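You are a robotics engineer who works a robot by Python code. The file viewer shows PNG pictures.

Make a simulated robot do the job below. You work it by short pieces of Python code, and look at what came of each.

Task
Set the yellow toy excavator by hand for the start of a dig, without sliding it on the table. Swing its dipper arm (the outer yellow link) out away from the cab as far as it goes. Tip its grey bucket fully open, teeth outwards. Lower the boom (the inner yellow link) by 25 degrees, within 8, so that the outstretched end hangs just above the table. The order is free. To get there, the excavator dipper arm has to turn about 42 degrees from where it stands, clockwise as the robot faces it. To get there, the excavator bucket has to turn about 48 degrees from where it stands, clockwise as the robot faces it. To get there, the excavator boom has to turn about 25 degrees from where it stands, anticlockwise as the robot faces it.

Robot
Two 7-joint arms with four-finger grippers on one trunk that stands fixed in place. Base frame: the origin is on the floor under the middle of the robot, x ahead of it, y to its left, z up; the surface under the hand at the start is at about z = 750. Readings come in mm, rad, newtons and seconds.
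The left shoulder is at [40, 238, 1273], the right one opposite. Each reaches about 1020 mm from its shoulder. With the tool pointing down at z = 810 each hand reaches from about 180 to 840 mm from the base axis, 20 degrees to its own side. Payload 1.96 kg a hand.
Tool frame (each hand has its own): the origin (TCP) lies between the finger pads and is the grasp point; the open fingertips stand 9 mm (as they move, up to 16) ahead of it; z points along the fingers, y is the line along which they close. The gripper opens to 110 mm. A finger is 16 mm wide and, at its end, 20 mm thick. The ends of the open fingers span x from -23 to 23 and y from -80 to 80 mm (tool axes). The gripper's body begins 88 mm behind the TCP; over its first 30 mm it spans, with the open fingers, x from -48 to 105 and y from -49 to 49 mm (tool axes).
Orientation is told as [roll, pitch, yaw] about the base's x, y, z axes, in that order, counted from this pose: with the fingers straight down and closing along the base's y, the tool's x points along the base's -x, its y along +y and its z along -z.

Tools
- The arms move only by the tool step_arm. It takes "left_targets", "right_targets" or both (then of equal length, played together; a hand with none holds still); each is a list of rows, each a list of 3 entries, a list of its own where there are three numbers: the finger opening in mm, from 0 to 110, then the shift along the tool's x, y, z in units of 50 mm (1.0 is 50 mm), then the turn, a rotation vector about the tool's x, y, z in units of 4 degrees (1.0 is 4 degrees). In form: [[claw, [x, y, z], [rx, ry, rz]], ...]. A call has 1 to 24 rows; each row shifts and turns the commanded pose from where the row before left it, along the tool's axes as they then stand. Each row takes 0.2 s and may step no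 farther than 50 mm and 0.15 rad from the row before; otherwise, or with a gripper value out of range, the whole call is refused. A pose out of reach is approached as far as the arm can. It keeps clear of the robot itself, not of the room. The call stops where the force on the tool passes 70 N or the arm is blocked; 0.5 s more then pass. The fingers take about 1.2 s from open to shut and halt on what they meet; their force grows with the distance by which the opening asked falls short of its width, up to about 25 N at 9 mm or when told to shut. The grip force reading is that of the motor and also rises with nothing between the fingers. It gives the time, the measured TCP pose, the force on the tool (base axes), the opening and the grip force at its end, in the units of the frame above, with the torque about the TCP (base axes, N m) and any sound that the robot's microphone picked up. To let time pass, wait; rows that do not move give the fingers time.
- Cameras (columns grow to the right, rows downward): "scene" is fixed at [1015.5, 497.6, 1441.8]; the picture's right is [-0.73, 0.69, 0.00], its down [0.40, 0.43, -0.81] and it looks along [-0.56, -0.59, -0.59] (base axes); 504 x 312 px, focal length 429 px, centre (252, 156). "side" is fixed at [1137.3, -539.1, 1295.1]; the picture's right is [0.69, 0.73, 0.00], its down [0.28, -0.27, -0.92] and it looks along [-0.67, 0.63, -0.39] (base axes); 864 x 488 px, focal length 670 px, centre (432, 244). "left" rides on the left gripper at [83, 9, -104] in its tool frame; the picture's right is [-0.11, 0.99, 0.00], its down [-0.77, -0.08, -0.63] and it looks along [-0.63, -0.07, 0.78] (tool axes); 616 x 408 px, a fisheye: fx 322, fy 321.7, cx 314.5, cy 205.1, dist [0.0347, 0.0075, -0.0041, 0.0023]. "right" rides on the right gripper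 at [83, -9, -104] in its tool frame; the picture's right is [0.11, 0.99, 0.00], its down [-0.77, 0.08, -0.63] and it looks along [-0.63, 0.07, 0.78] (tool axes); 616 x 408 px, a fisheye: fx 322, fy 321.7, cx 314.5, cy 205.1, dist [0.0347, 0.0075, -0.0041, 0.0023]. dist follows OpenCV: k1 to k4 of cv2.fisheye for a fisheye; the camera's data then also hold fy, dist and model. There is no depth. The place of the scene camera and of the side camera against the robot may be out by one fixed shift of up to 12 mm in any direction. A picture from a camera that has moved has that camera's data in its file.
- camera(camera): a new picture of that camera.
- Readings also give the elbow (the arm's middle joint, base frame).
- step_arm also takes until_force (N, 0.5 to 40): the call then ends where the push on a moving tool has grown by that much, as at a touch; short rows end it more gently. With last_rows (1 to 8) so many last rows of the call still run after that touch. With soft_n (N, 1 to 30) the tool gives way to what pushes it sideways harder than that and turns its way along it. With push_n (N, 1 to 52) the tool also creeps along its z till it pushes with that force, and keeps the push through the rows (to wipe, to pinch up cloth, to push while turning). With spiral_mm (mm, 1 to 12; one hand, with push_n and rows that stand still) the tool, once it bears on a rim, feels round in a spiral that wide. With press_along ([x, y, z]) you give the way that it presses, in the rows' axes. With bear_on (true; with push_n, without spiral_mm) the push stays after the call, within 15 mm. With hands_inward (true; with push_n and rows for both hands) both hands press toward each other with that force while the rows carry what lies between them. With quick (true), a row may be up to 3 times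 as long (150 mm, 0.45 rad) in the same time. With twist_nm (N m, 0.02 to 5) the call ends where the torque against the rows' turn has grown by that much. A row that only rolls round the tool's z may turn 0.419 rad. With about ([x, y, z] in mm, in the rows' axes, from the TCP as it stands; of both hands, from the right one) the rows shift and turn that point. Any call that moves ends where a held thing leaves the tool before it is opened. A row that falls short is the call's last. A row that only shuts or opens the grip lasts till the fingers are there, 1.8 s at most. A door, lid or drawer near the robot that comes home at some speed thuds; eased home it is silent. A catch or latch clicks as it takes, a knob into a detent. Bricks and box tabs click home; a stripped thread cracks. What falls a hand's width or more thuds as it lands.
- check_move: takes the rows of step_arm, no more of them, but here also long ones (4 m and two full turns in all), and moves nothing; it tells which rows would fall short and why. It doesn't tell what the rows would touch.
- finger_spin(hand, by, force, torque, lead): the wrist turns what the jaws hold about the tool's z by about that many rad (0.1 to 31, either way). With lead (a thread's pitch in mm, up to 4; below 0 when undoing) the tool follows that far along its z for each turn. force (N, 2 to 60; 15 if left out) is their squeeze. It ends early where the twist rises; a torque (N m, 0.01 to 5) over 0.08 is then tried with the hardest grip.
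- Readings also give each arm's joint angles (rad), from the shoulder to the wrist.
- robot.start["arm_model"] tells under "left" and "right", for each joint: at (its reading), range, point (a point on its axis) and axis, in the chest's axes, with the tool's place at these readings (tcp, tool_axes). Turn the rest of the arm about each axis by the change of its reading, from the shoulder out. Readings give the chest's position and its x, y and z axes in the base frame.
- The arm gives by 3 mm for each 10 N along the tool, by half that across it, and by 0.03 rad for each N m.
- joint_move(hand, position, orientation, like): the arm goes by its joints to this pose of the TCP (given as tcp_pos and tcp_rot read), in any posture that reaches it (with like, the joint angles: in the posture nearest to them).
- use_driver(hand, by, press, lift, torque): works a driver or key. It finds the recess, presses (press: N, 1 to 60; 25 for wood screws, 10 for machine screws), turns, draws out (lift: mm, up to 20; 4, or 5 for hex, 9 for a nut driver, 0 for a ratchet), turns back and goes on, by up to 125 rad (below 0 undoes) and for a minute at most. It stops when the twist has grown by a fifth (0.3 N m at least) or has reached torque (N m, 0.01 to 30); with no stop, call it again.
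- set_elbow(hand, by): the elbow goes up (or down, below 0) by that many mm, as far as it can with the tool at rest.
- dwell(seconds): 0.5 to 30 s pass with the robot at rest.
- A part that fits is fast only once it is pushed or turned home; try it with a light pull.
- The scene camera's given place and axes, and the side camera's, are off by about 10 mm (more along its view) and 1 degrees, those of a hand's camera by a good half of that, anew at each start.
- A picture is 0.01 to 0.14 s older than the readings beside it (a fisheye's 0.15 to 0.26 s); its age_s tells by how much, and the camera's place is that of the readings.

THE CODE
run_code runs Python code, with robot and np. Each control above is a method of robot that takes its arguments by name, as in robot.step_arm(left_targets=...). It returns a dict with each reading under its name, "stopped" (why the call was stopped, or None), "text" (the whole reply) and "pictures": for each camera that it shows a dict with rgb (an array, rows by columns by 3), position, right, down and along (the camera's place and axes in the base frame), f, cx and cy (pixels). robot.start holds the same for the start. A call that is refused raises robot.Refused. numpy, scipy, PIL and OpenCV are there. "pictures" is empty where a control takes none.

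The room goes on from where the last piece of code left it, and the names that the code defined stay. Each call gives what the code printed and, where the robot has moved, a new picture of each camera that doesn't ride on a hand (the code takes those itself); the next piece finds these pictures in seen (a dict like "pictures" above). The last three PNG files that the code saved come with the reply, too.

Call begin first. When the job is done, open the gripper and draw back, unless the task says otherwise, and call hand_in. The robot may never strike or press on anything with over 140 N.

Request:
begin()

```text
The code runs in /workdir/runs/start0.
clock: 0.0
left_tcp_pos: [464.7, 250.5, 1143.8]
left_tcp_rot: [-0.001, 0.001, 0.004]
left_ft_force: [-0.2, -0.4, -0.5]
left_moment: [0.0, 0.0, 0.04]
left_grip_width: 109.8
left_gripper_force: 0.1
left_joint angles: [1.67, 0.906, -1.405, 2.166, -2.129, 2.155, -2.606]
left_elbow: [337.5, 564.3, 1306.0]
right_tcp_pos: [693.0, -305.1, 1107.1]
right_tcp_rot: [0.001, 0.0, 0.001]
right_ft_force: [0.5, 0.9, 0.3]
right_moment: [0.01, -0.02, -0.01]
right_grip_width: 110.0
right_gripper_force: 0.0
right_joint angles: [1.583, 0.675, -1.421, 1.346, 2.285, -2.14, 1.41]
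right_elbow: [407.9, -487.2, 1284.2]
chest position: [-0.5, 0.7, 1272.9]
chest axes: [[1.0, 0.0, 0.0], [0.0, 1.0, 0.0], [0.0, 0.0, 1.0]]
at 0 s; pictures: scene, side
```

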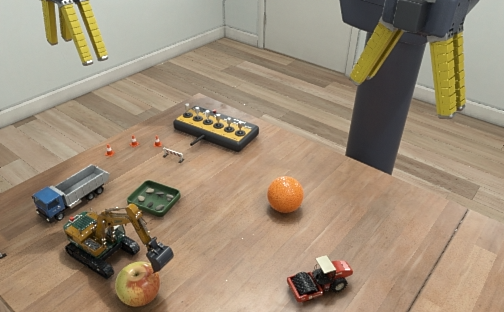

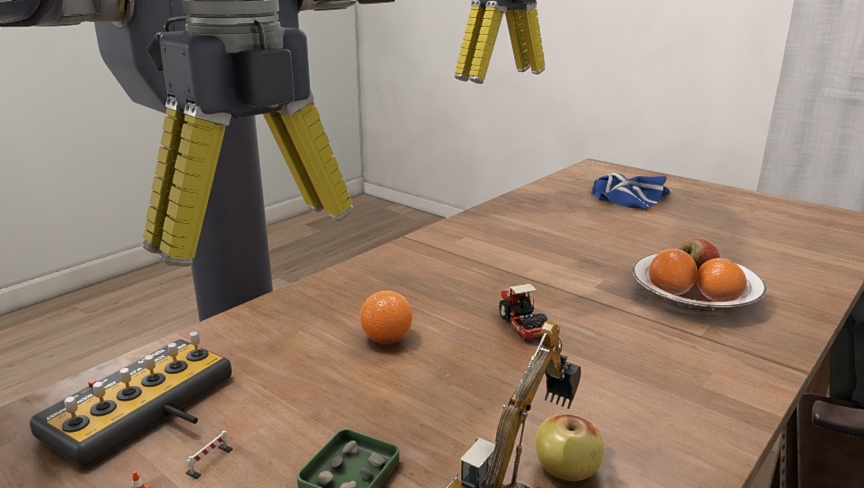

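```python
from PIL import Image
import cv2
print(robot.start.keys())
print(robot.start['arm_model'])
def save(p,name,crop=None,s=1):
    im=Image.fromarray(p['rgb'])
    if crop: im=im.crop(crop)
    if s!=1: im=im.resize((int(im.width*s),int(im.height*s)),Image.LANCZOS)
    im.save(name)
P=robot.start['pictures']
for k,v in P.items(): print(k,{a:b for a,b in v.items() if a!='rgb'})
save(P['scene'],'a.png',(20,150,220,312),5)
r=robot.camera(camera='right'); print(r['text'])
save(r['pictures']['right'],'b.png',None,2)
l=robot.camera(camera='left')
save(l['pictures']['left'],'c.png',None,2)
print({a:b for a,b in r['pictures']['right'].items() if a!='rgb'})
```

```text
dict_keys(['stopped', 'text', 'clock', 'left_tcp_pos', 'left_tcp_rot', 'left_ft_force', 'left_moment', 'left_grip_width', 'left_gripper_force', 'left_joint angles', 'left_elbow', 'right_tcp_pos', 'right_tcp_rot', 'right_ft_force', 'right_moment', 'right_grip_width', 'right_gripper_force', 'right_joint angles', 'right_elbow', 'chest position', 'chest axes', 'pictures', 'arm_model'])
{'left': {'at': [1.6708, 0.906, -1.40551, 2.16665, -2.12878, 2.15548, -2.60647], 'range': [[-1.15192, 2.96706], [-0.40143, 2.56563], [-2.56563, 2.56563], [0.03491, 2.51327], [-2.86234, 2.86234], [-2.86234, 2.86234], [-3.00197, 3.00197]], 'point': [[40.0, 161.1, 0.0], [40.0, 238.3, 0.0], [121.5, 342.8, 8.2], [336.6, 566.5, 35.2], [398.4, 472.8, 59.6], [464.1, 252.0, 98.1], [464.0, 251.9, 43.1]], 'axis': [[0.0, -1.0, 0.0], [-0.0999, 0.0, 0.995], [-0.6138, -0.7871, -0.0616], [0.2274, -0.1015, -0.9685], [-0.2813, 0.9453, -0.1652], [0.4399, 0.7471, 0.4983], [0.001, 0.0019, 1.0]], 'slides': [False, False, False, False, False, False, False], 'tcp': [463.9, 251.6, -129.7], 'tool_axes': [[-1.0, -0.0029, 0.001], [-0.0029, 1.0, -0.0019], [-0.001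, -0.0019, -1.0]]}, 'right': {'at': [1.58284, 0.67527, -1.42157, 1.34547, 2.28481, -2.13995, 1.41005], 'range': [[-1.15192, 2.96706], [-0.40143, 2.56563], [-2.56563, 2.56563], [0.03491, 2.51327], [-2.86234, 2.86234], [-2.86234, 2.86234], [-3.00197, 3.00197]], 'point': [[40.0, -161.1, 0.0], [40.0, -238.3, 0.0], [143.6, -321.3, 1.2], [405.8, -489.4, 9.3], [511.6, -447.9, 25.4], [692.6, -304.7, 61.5], [692.6, -304.7, 6.5]], 'axis': [[0.0, -1.0, 0.0], [0.012, 0.0, -0.9999], [0.7805, -0.625, 0.0094], [-0.1049, -0.1161, 0.9877], [0.775, 0.6128, 0.1543], [0.8549, -0.1392, -0.4998], [0.0005, 0.0001, -1.0]], 'slides': [False, False, False, False, False, False, False], 'tcp': [692.7, -304.7, -166.4], 'tool_axes': [[-1.0, 0.0007, -0.0005], [0.0007, 1.0, 0.0001], [0.0005, 0.0001, -1.0]]}}
scene {'position': array([1015.5,  497.6, 1441.8]), 'right': array([-0.7279,  0.6857,  0.    ]), 'down': array([ 0.4024,  0.4272, -0.8097]), 'along': array([-0.5552, -0.5893, -0.5869]), 'f': 428.6, 'cx': 252.0, 'cy': 156.0, 'age_s': 0.096}
right {'position': array([ 609.2, -313.8, 1210.7]), 'right': array([-1.058e-01,  9.944e-01,  8.000e-04]), 'down': array([0.7718, 0.0817, 0.6306]), 'along': array([ 0.627 ,  0.0674, -0.7761]), 'f': 322.0, 'cx': 314.5, 'cy': 205.1, 'fy': 321.7, 'dist': array([ 0.0347,  0.0075, -0.0041,  0.0023]), 'model': 'fisheye', 'age_s': 0.219}
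left {'position': array([ 381.4,  260. , 1248.8]), 'right': array([ 0.1025,  0.9947, -0.0019]), 'down': array([ 0.7725, -0.0784,  0.6302]), 'along': array([ 0.6268, -0.066 , -0.7764]), 'f': 322.0, 'cx': 314.5, 'cy': 205.1, 'fy': 321.7, 'dist': array([ 0.0347,  0.0075, -0.0041,  0.0023]), 'model': 'fisheye', 'age_s': 0.195}
side {'position': array([1137.3, -539.1, 1295.1]), 'right': array([0.6866, 0.727 , 0.    ]), 'down': array([ 0.284 , -0.2682, -0.9205]), 'along': array([-0.6693,  0.632 , -0.3906]), 'f': 670.4, 'cx': 432.0, 'cy': 244.0, 'age_s': 0.116}
taken
{'position': array([ 609.2, -313.8, 1210.7]), 'right': array([-1.058e-01,  9.944e-01,  8.000e-04]), 'down': array([0.7718, 0.0817, 0.6306]), 'along': array([ 0.627 ,  0.0674, -0.7761]), 'f': 322.0, 'cx': 314.5, 'cy': 205.1, 'fy': 321.7, 'dist': array([ 0.0347,  0.0075, -0.0041,  0.0023]), 'model': 'fisheye', 'age_s': 0.219}
at 0 s; pictures: a.png, b.png, c.png
```

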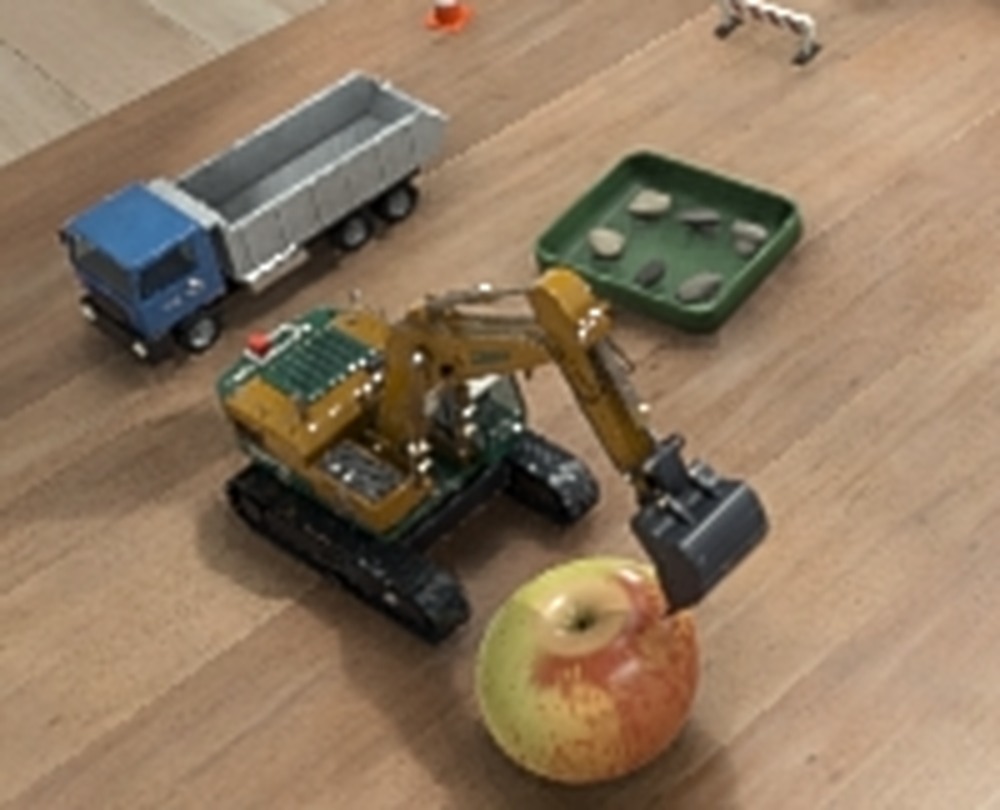

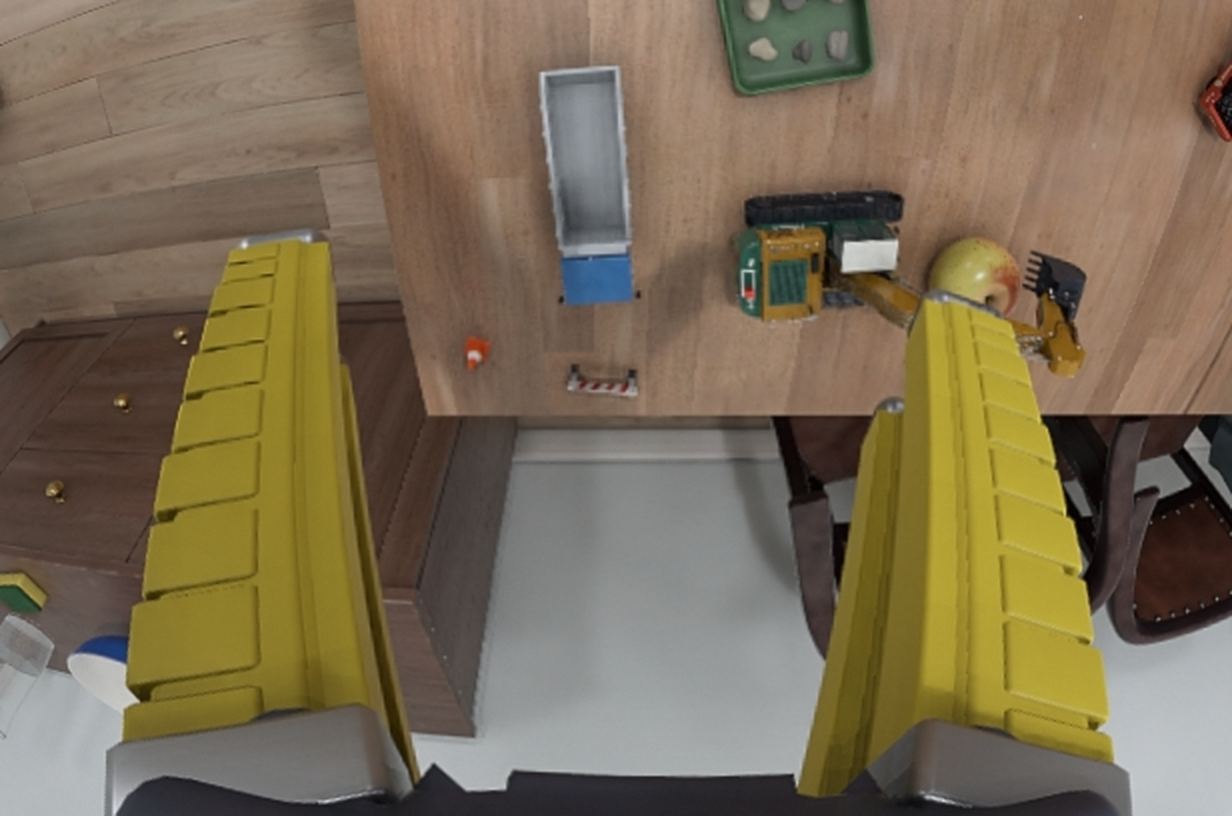

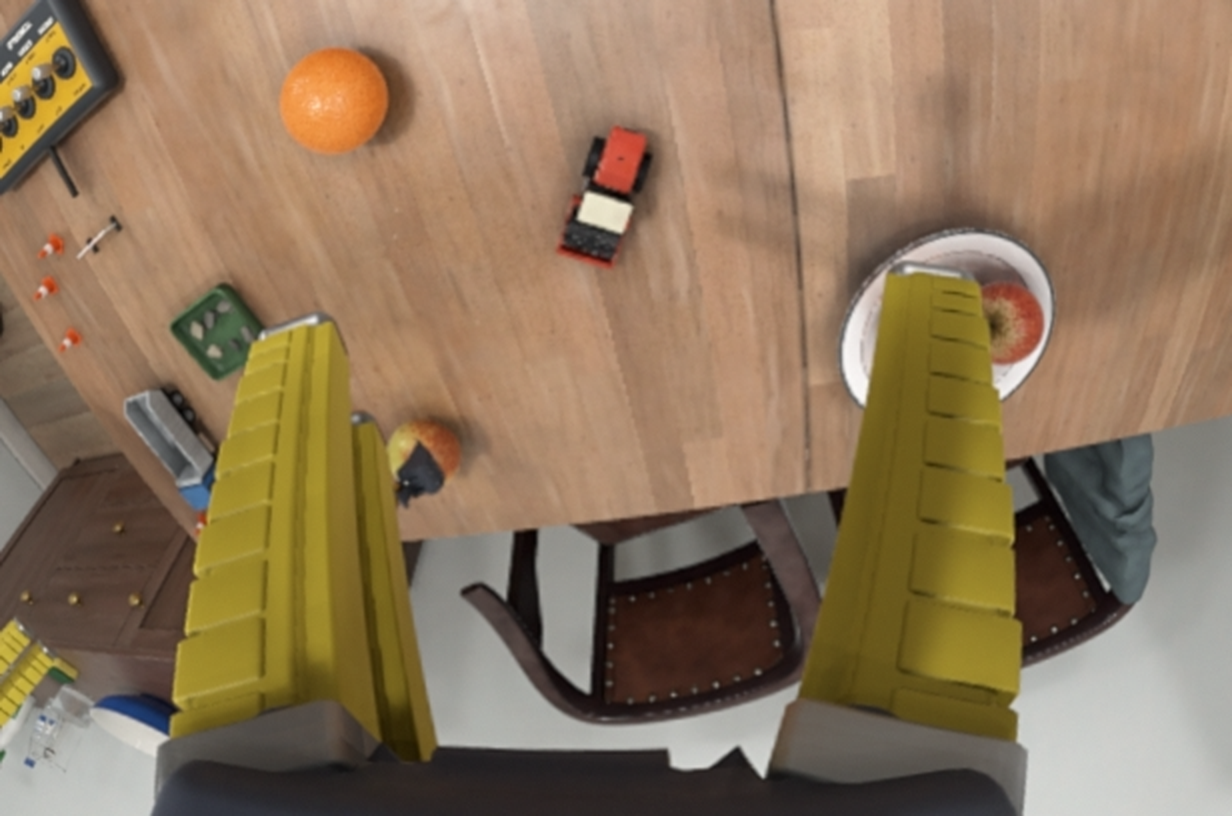

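```python
from scipy.spatial.transform import Rotation as Rot
R0=np.diag([-1.,1,-1])
def rpy2R(rpy): return Rot.from_euler('xyz',rpy).as_matrix()@R0
def R2rpy(R): return Rot.from_matrix(R@R0.T).as_euler('xyz')
def ray(p,u,v):
    if p.get('model')=='fisheye':
        K=np.array([[p['f'],0,p['cx']],[0,p['fy'],p['cy']],[0,0,1.]])
        xd=(u-p['cx'])/p['f']; yd=(v-p['cy'])/p['fy']; td=np.hypot(xd,yd); t=td; k=p['dist']
        for _ in range(20):
            t=td/(1+k[0]*t**2+k[1]*t**4+k[2]*t**6+k[3]*t**8)
        s=np.sin(t)/max(td,1e-9)
        d=xd*s*p['right']+yd*s*p['down']+np.cos(t)*p['along']
    else:
        d=(u-p['cx'])/p['f']*p['right']+(v-p['cy'])/p['f']*p['down']+p['along']
    return np.array(p['position'],float),d/np.linalg.norm(d)
def proj(p,X):
    d=np.asarray(X,float)-p['position']; x,y,z=d@p['right'],d@p['down'],d@p['along']
    if p.get('model')=='fisheye':
        r=np.hypot(x,y); t=np.arctan2(r,z); k=p['dist']
        td=t*(1+k[0]*t**2+k[1]*t**4+k[2]*t**6+k[3]*t**8)
        return np.array([p['cx']+p['f']*td*x/r,p['cy']+p['fy']*td*y/r])
    return np.array([p['cx']+p['f']*x/z,p['cy']+p['f']*y/z])
def onz(p,u,v,z):
    o,d=ray(p,u,v); return o+d*(z-o[2])/d[2]
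def tri(*obs):
    A=np.zeros((3,3));b=np.zeros(3);rs=[]
    for p,u,v in obs:
        o,d=ray(p,u,v);M=np.eye(3)-np.outer(d,d);A+=M;b+=M@o;rs.append((o,M))
    X=np.linalg.solve(A,b)
    return X.round(1),[round(float(np.linalg.norm(M@(X-o))),1) for o,M in rs]
np.set_printoptions(suppress=True,precision=3,linewidth=160)
R1=r['pictures']['right'];L1=l['pictures']['left'];SC=P['scene'];SI=P['side']
print('apple',tri((SC,137.5,284),(SI,570,448),(R1,487,140),(L1,212,228)))
print('orange',tri((SC,285.5,194.5),(SI,386,317),(L1,167,50)))
print('dipper top',tri((SC,133,207),(SI,551,325),(R1,534,183)))
print('cab roof',tri((SI,478,452),(R1,434,127)))
print('bucket',tri((SC,160,258),(SI,563,383),(R1,531,140),(L1,210,235)))
for uv in [(373,100),(451,97),(213,207),(616,207)]: print(onz(R1,*uv,750))
save(SI,'a.png',(420,290,660,488),5)
save(R1,'b.png',(350,70,570,210),6)
```

```text
apple (array([806.4,  -7.8, 777.1]), [19.7, 9.1, 11.4, 8.7])
orange (array([444.3,  22.6, 793. ]), [14.3, 4.8, 14.6])
dipper top (array([779.9, -33.1, 940.4]), [12.4, 5.2, 11.7])
cab roof (array([ 768.7, -130.6,  827.9]), [4.1, 4.1])
bucket (array([767.4,  19.2, 839.1]), [18.1, 3.5, 13.5, 6.3])
[ 769.022 -207.759  750.   ]
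[743.322 -85.527 750.   ]
[1006.417 -465.969  750.   ]
[907.147 487.496 750.   ]
at 0 s; pictures: a.png, b.png
```

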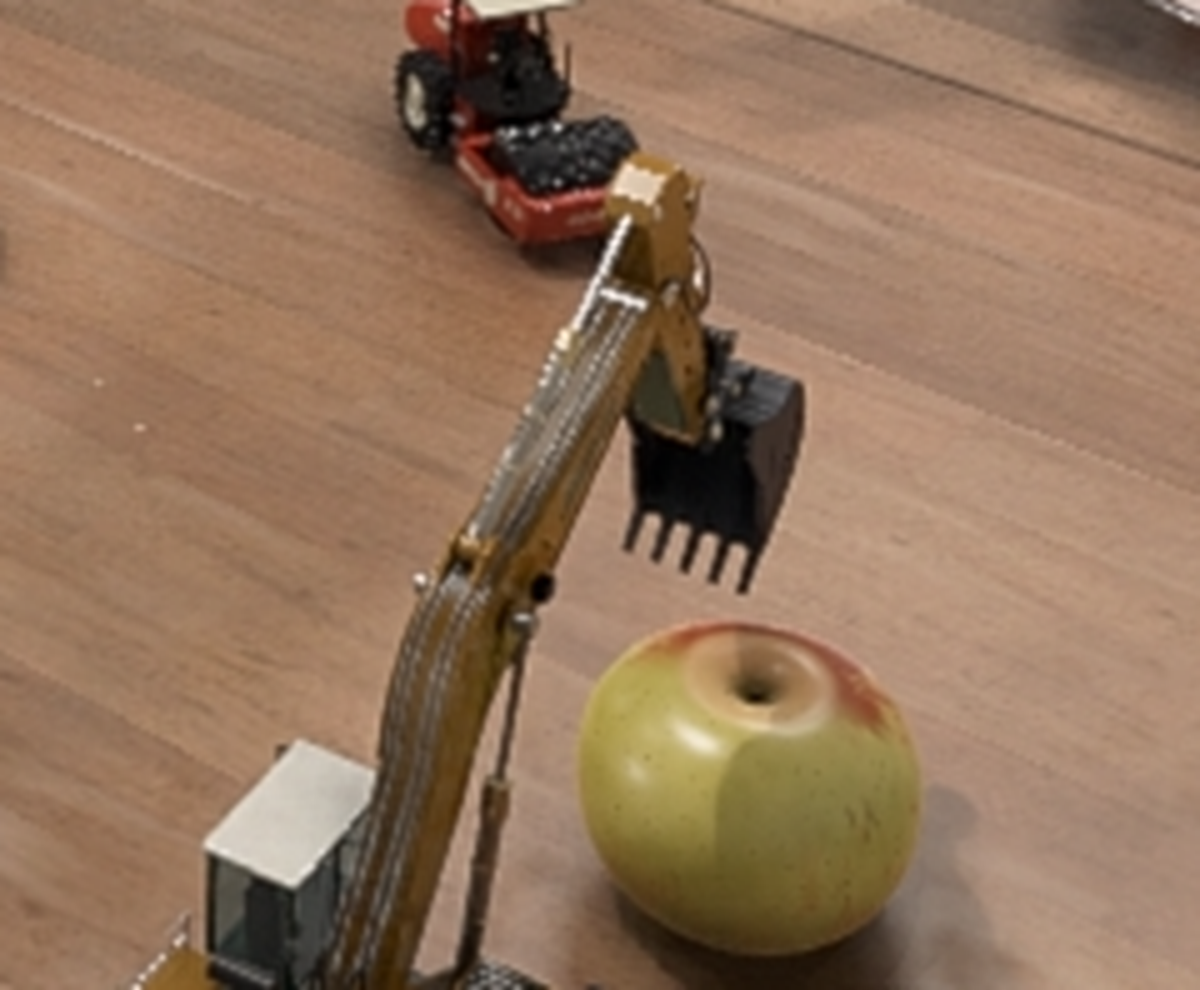

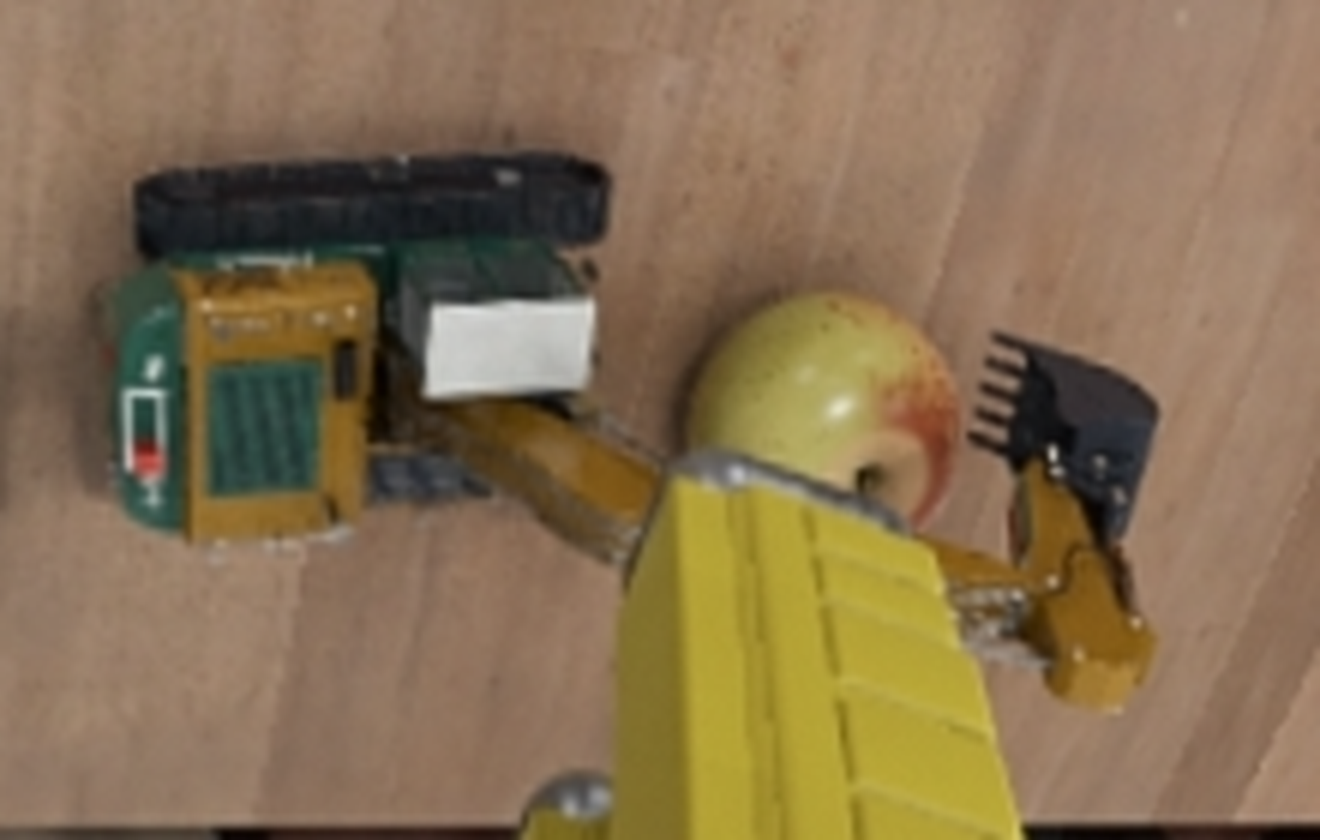

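```python
last=dict(robot.start)
def upd(r):
    for k,v in r.items():
        if k not in('pictures','text'): last[k]=v
    return r
def pose(h): return np.array(last[h+'_tcp_pos'],float),rpy2R(last[h+'_tcp_rot'])
claw={'left':110,'right':110}
def rows_from(p,R,way,cl):
    rows=[]
    for i,(q,Q) in enumerate(way):
        c=cl[i] if hasattr(cl,'__len__') else cl
        rows.append([float(c),list(map(float,R.T@(q-p)/50)),list(map(float,np.degrees(Rot.from_matrix(R.T@Q).as_rotvec())/4))])
        p,R=q,Q
    return rows
def line(p,R,q,Q,step=30,astep=0.1,n=None):
    rv=Rot.from_matrix(R.T@Q).as_rotvec()
    if n is None: n=int(max(1,np.ceil(np.linalg.norm(q-p)/step),np.ceil(np.linalg.norm(rv)/astep)))
    return [(p+(q-p)*t,R@Rot.from_rotvec(rv*t).as_matrix()) for t in np.arange(1,n+1)/n]
def st(h,r=None):
    r=r or last
    print(h,'t',r['clock'],'pos',np.round(r[h+'_tcp_pos'],1),'rpy',np.round(np.degrees(r[h+'_tcp_rot']),1),'F',r[h+'_ft_force'],'M',r[h+'_moment'],'w',r[h+'_grip_width'],'gf',r[h+'_gripper_force'],'stop',r.get('stopped'))
def move(h,q,Q=None,c=None,step=30,astep=0.1,**kw):
    p,R=pose(h); Q=R if Q is None else Q
    if c is not None: claw[h]=c
    rows=rows_from(p,R,line(p,R,np.array(q,float),Q,step,astep),claw[h])
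    for i in range(0,len(rows),24):
        r=upd(robot.step_arm(**{h+'_targets':rows[i:i+24]},**kw))
        if r['stopped']: print(r['text']);break
    st(h,r); return r
def chk(h,way):
    p,R=pose(h)
    r=robot.check_move(**{h+'_targets':rows_from(p,R,way,claw[h])}); print(r['text'])
def cam(c):
    return robot.camera(camera=c)['pictures'][c]
def D(r,p,y): return rpy2R(np.radians([r,p,y]))
print(D(0,-40,0)[:,2])
chk('left',[(np.array([620,-30,920.]),D(0,-40,0))])
chk('right',[(np.array([640,-130,920.]),D(0,-40,0))])
```

```text
[ 0.643  0.    -0.766]
every row is in reach
every row is in reach
at 0 s; pictures: scene, side
```

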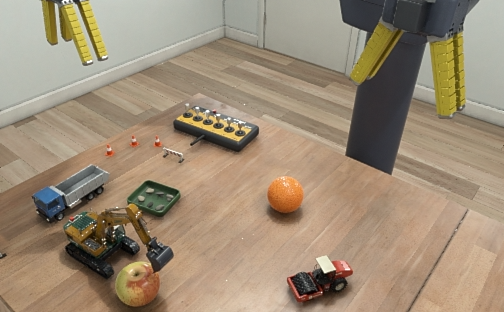

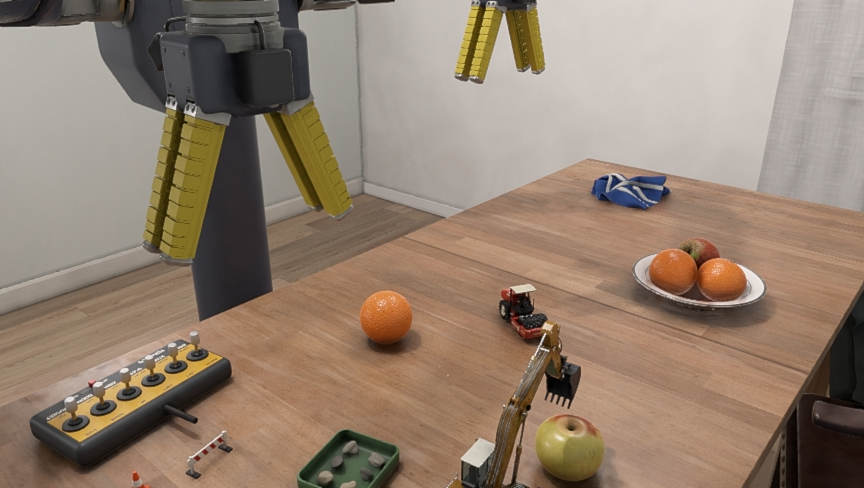

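```python
move('left',[600,30,1050],D(0,-25,0))
L2=cam('left')
move('left',[650,-20,925],D(0,-35,0))
L3=cam('left')
def saver(p,name,crop=None,s=2):
    im=Image.fromarray(p['rgb'])
    if crop: im=im.crop(crop)
    im=im.resize((int(im.width*s),int(im.height*s)),Image.LANCZOS).rotate(180); im.save(name)
save(L2,'a.png',None,2);save(L3,'b.png',None,2)
```

```text
left t 2.5 pos [ 599.9   29.9 1050. ] rpy [  0.  -25.1   0. ] F [-0.1, -0.6, 0.0] M [0.03, 0.0, 0.01] w 109.8 gf 0.2 stop None
left t 4.0 pos [650.1 -19.9 924. ] rpy [  0.1 -34.5   0.2] F [-0.4, -0.8, -0.3] M [-0.01, -0.02, 0.01] w 109.8 gf 0.1 stop None
at 4 s; pictures: scene, side, a.png, b.png
```

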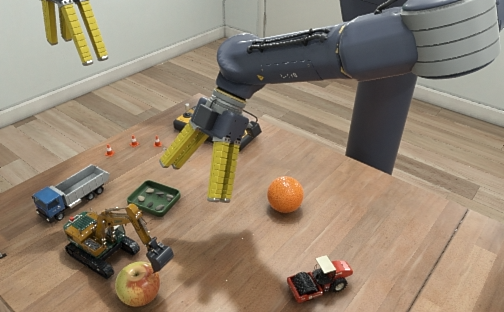

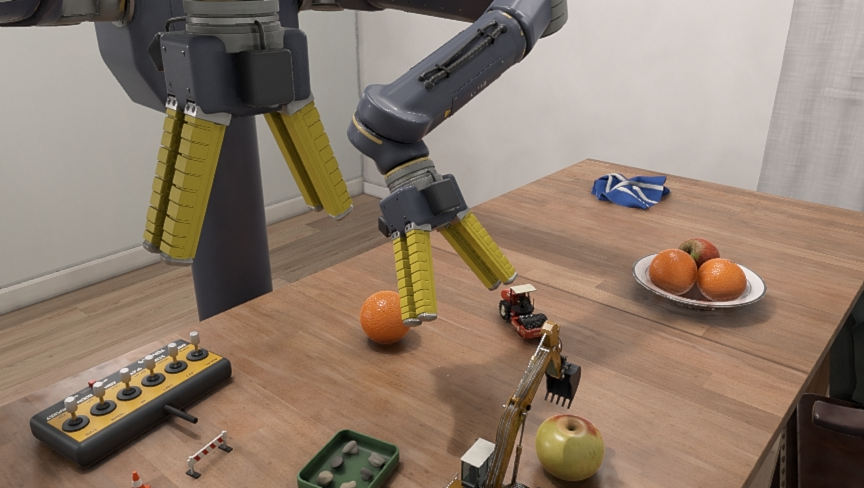

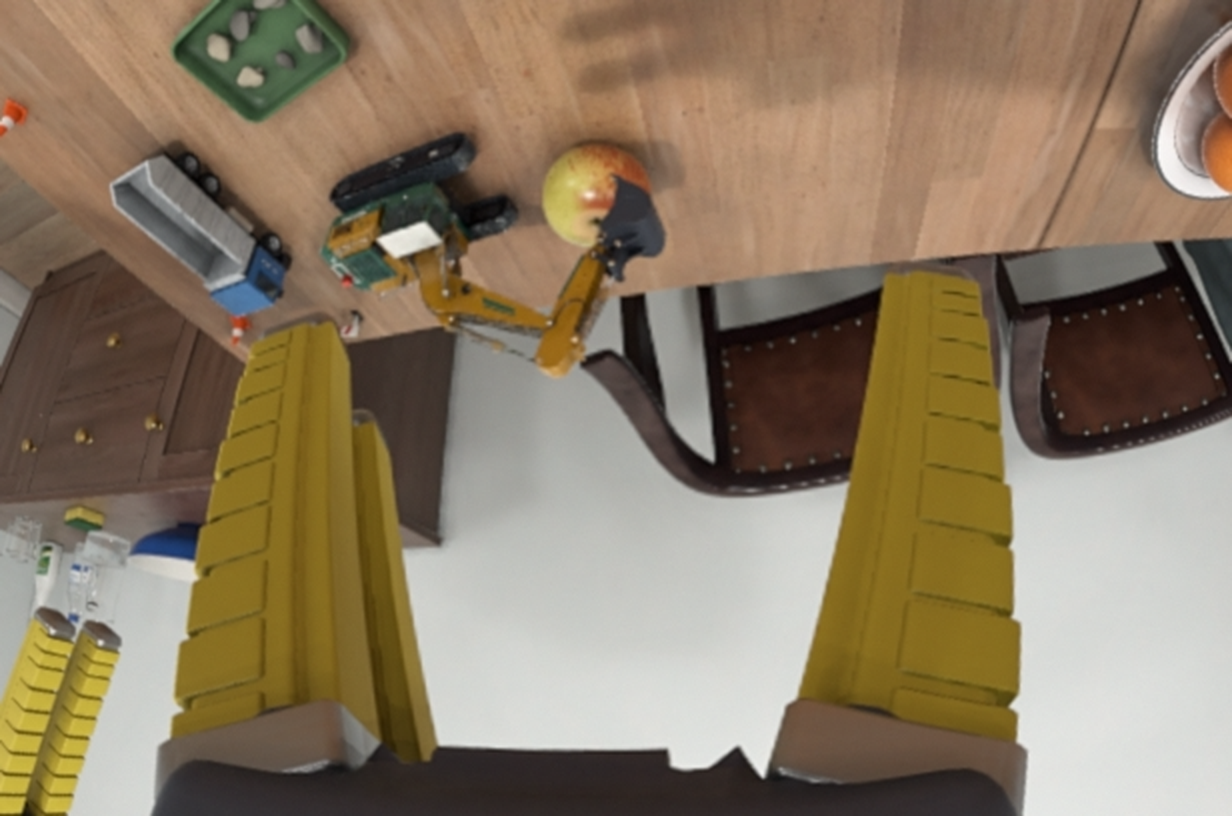

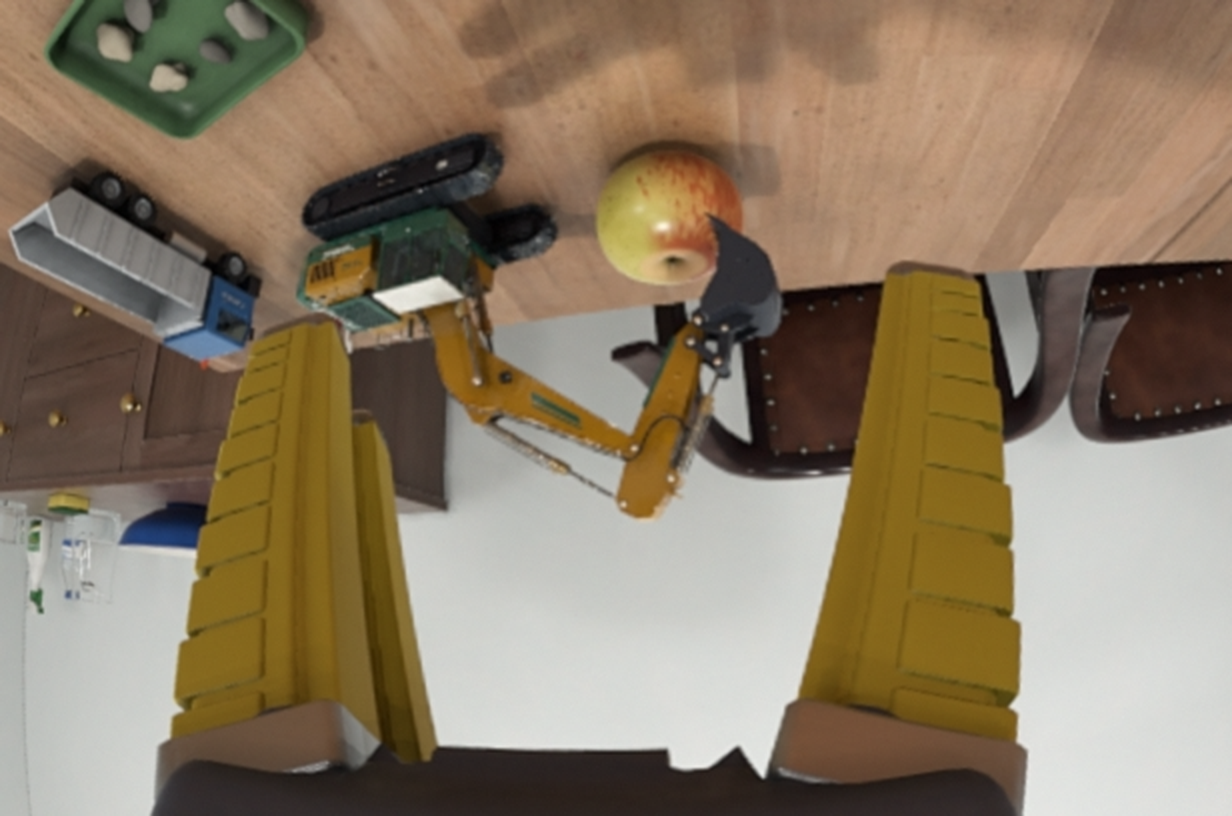

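```python
move('left',[690,-70,860],D(0,-42,-8))
L4=cam('left')
move('left',[690,10,870],D(0,-42,-8))
L5=cam('left')
saver(L4,'a.png',(130,60,490,330),4);saver(L5,'b.png',(130,60,490,330),4)
```

```text
left t 5.3 pos [690.1 -68.7 861.9] rpy [  0.1 -42.2  -8.4] F [0.4, 0.0, 0.5] M [0.0, 0.0, -0.02] w 109.8 gf 0.1 stop None
left t 6.3 pos [689.    9.3 868.6] rpy [ -0.7 -42.2  -7.5] F [-0.7, -0.1, -0.6] M [0.02, -0.06, 0.03] w 109.8 gf 0.0 stop None
at 6 s; pictures: scene, side, a.png, b.png
```

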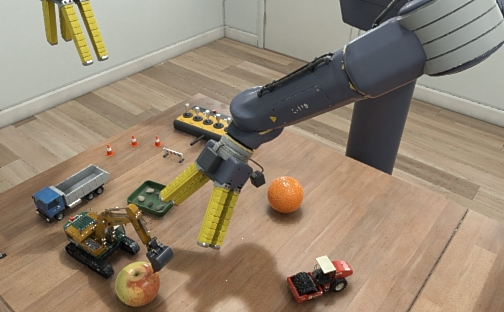

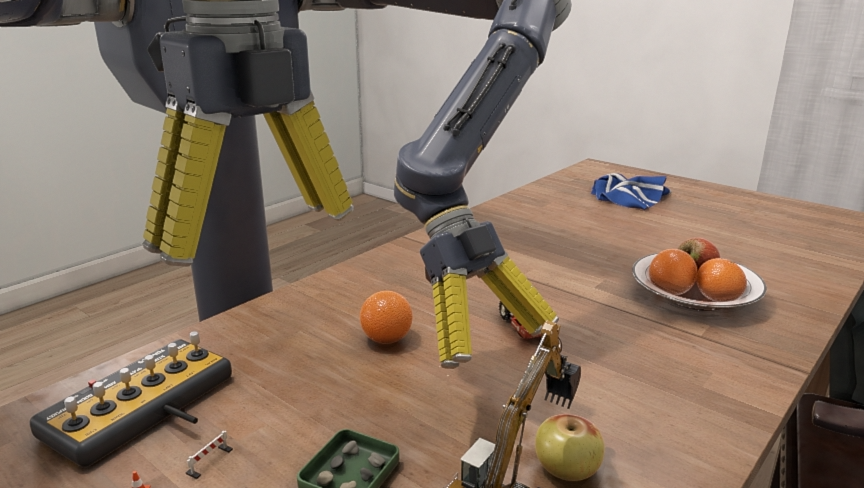

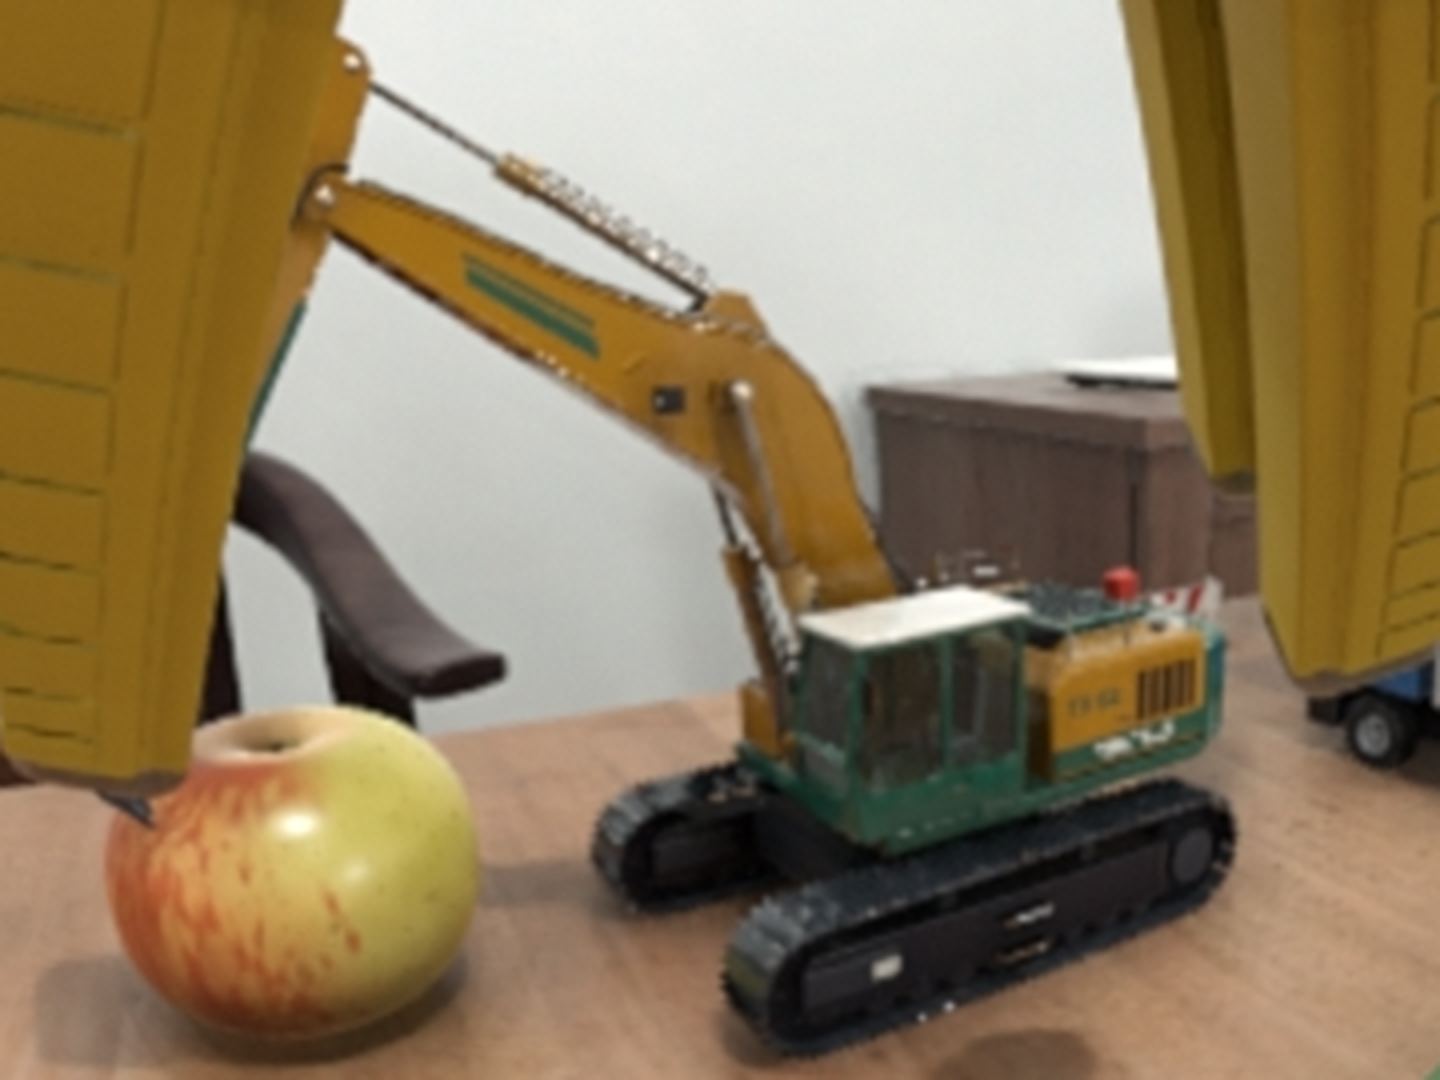

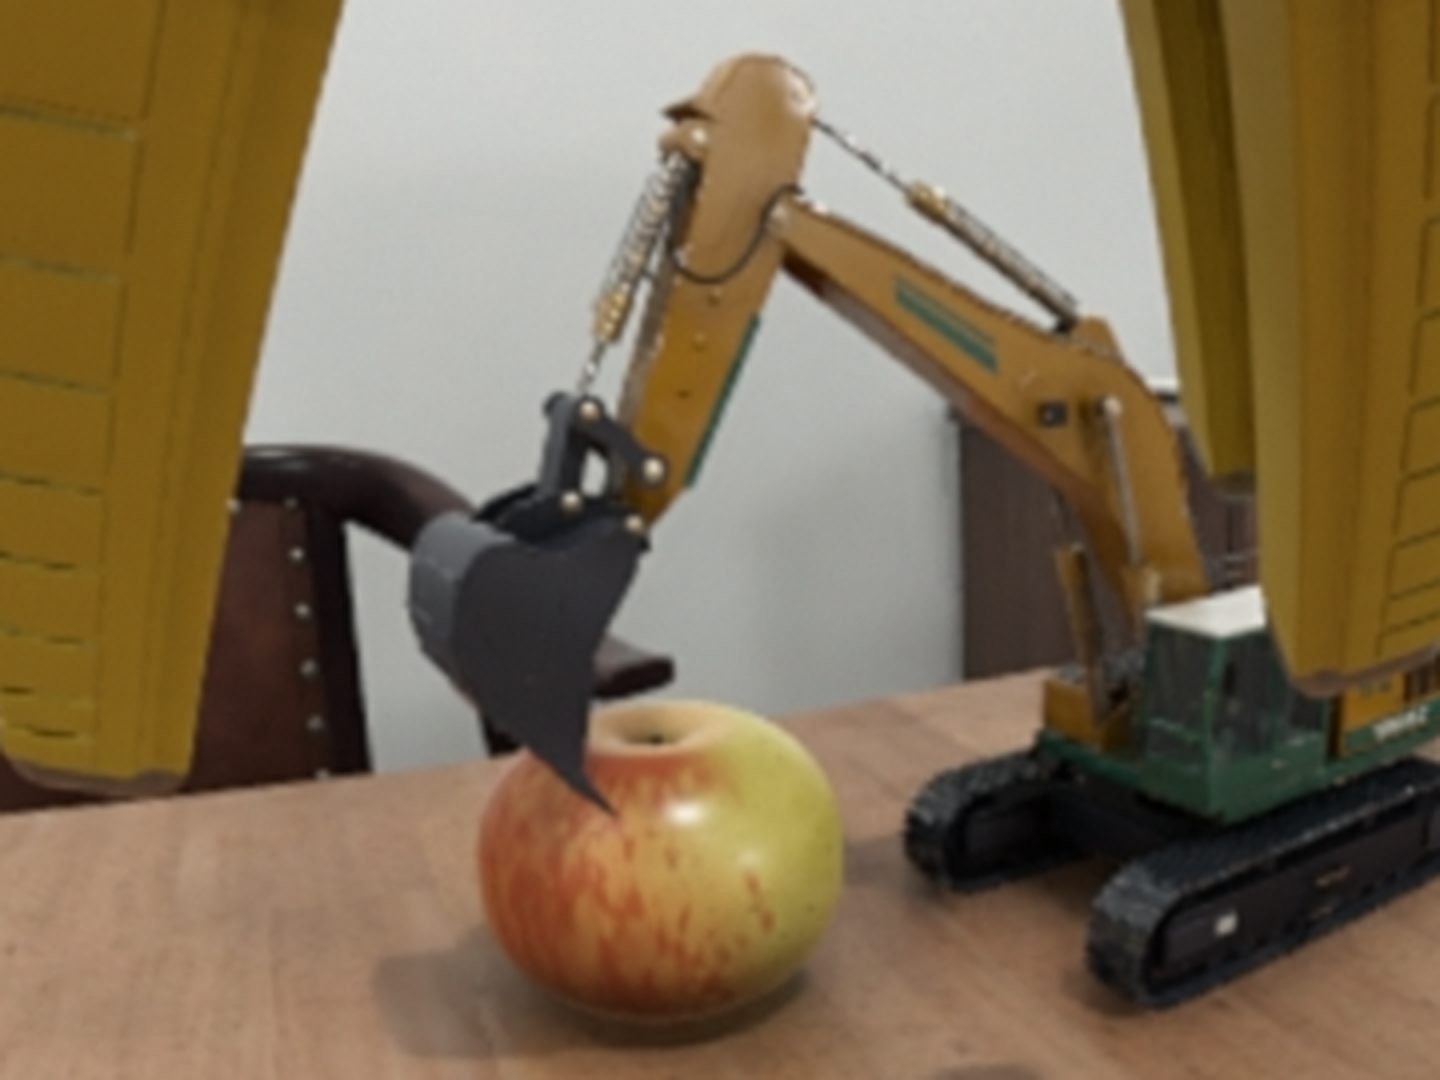

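```python
def look(h):
    upd(robot.dwell(seconds=0.5)); return cam(h)
L5=look('left')
move('left',[680,-45,870],D(0,-42,18))
L6=look('left')
move('left',[690,-45,1000],D(0,-20,18))
L7=look('left')
saver(L6,'a.png',(130,60,490,330),4);saver(L7,'b.png',(130,0,490,270),4)
chk('left',[(np.array([800,-50,1020.]),D(0,20,12))])
chk('right',[(np.array([800,-150,1020.]),D(0,20,12))])
```

```text
left t 8.2 pos [680.3 -47.1 871.5] rpy [ -0.1 -41.9  17.9] F [0.5, 0.0, -1.0] M [-0.02, 0.01, -0.04] w 109.8 gf 0.2 stop None
left t 10.1 pos [688.3 -45.  998.4] rpy [ -0.1 -20.2  18. ] F [0.8, -0.6, -0.4] M [-0.02, 0.06, -0.03] w 109.8 gf 0.0 stop None
left hand would fall short: row 1 (row 1: joint 7 at its end (1 is at the shoulder); short by 44.0 mm and 0.279 rad; no clear posture reaches the last pose from here)
right hand would fall short: row 1 (row 1: the arm is stretched; short by 57.0 mm and 0.122 rad; no clear posture reaches the last pose from here; it does with the tool turned by [0.105, -0.506, 0.0] rad about the base axes)
at 11 s; pictures: scene, side, a.png, b.png
```

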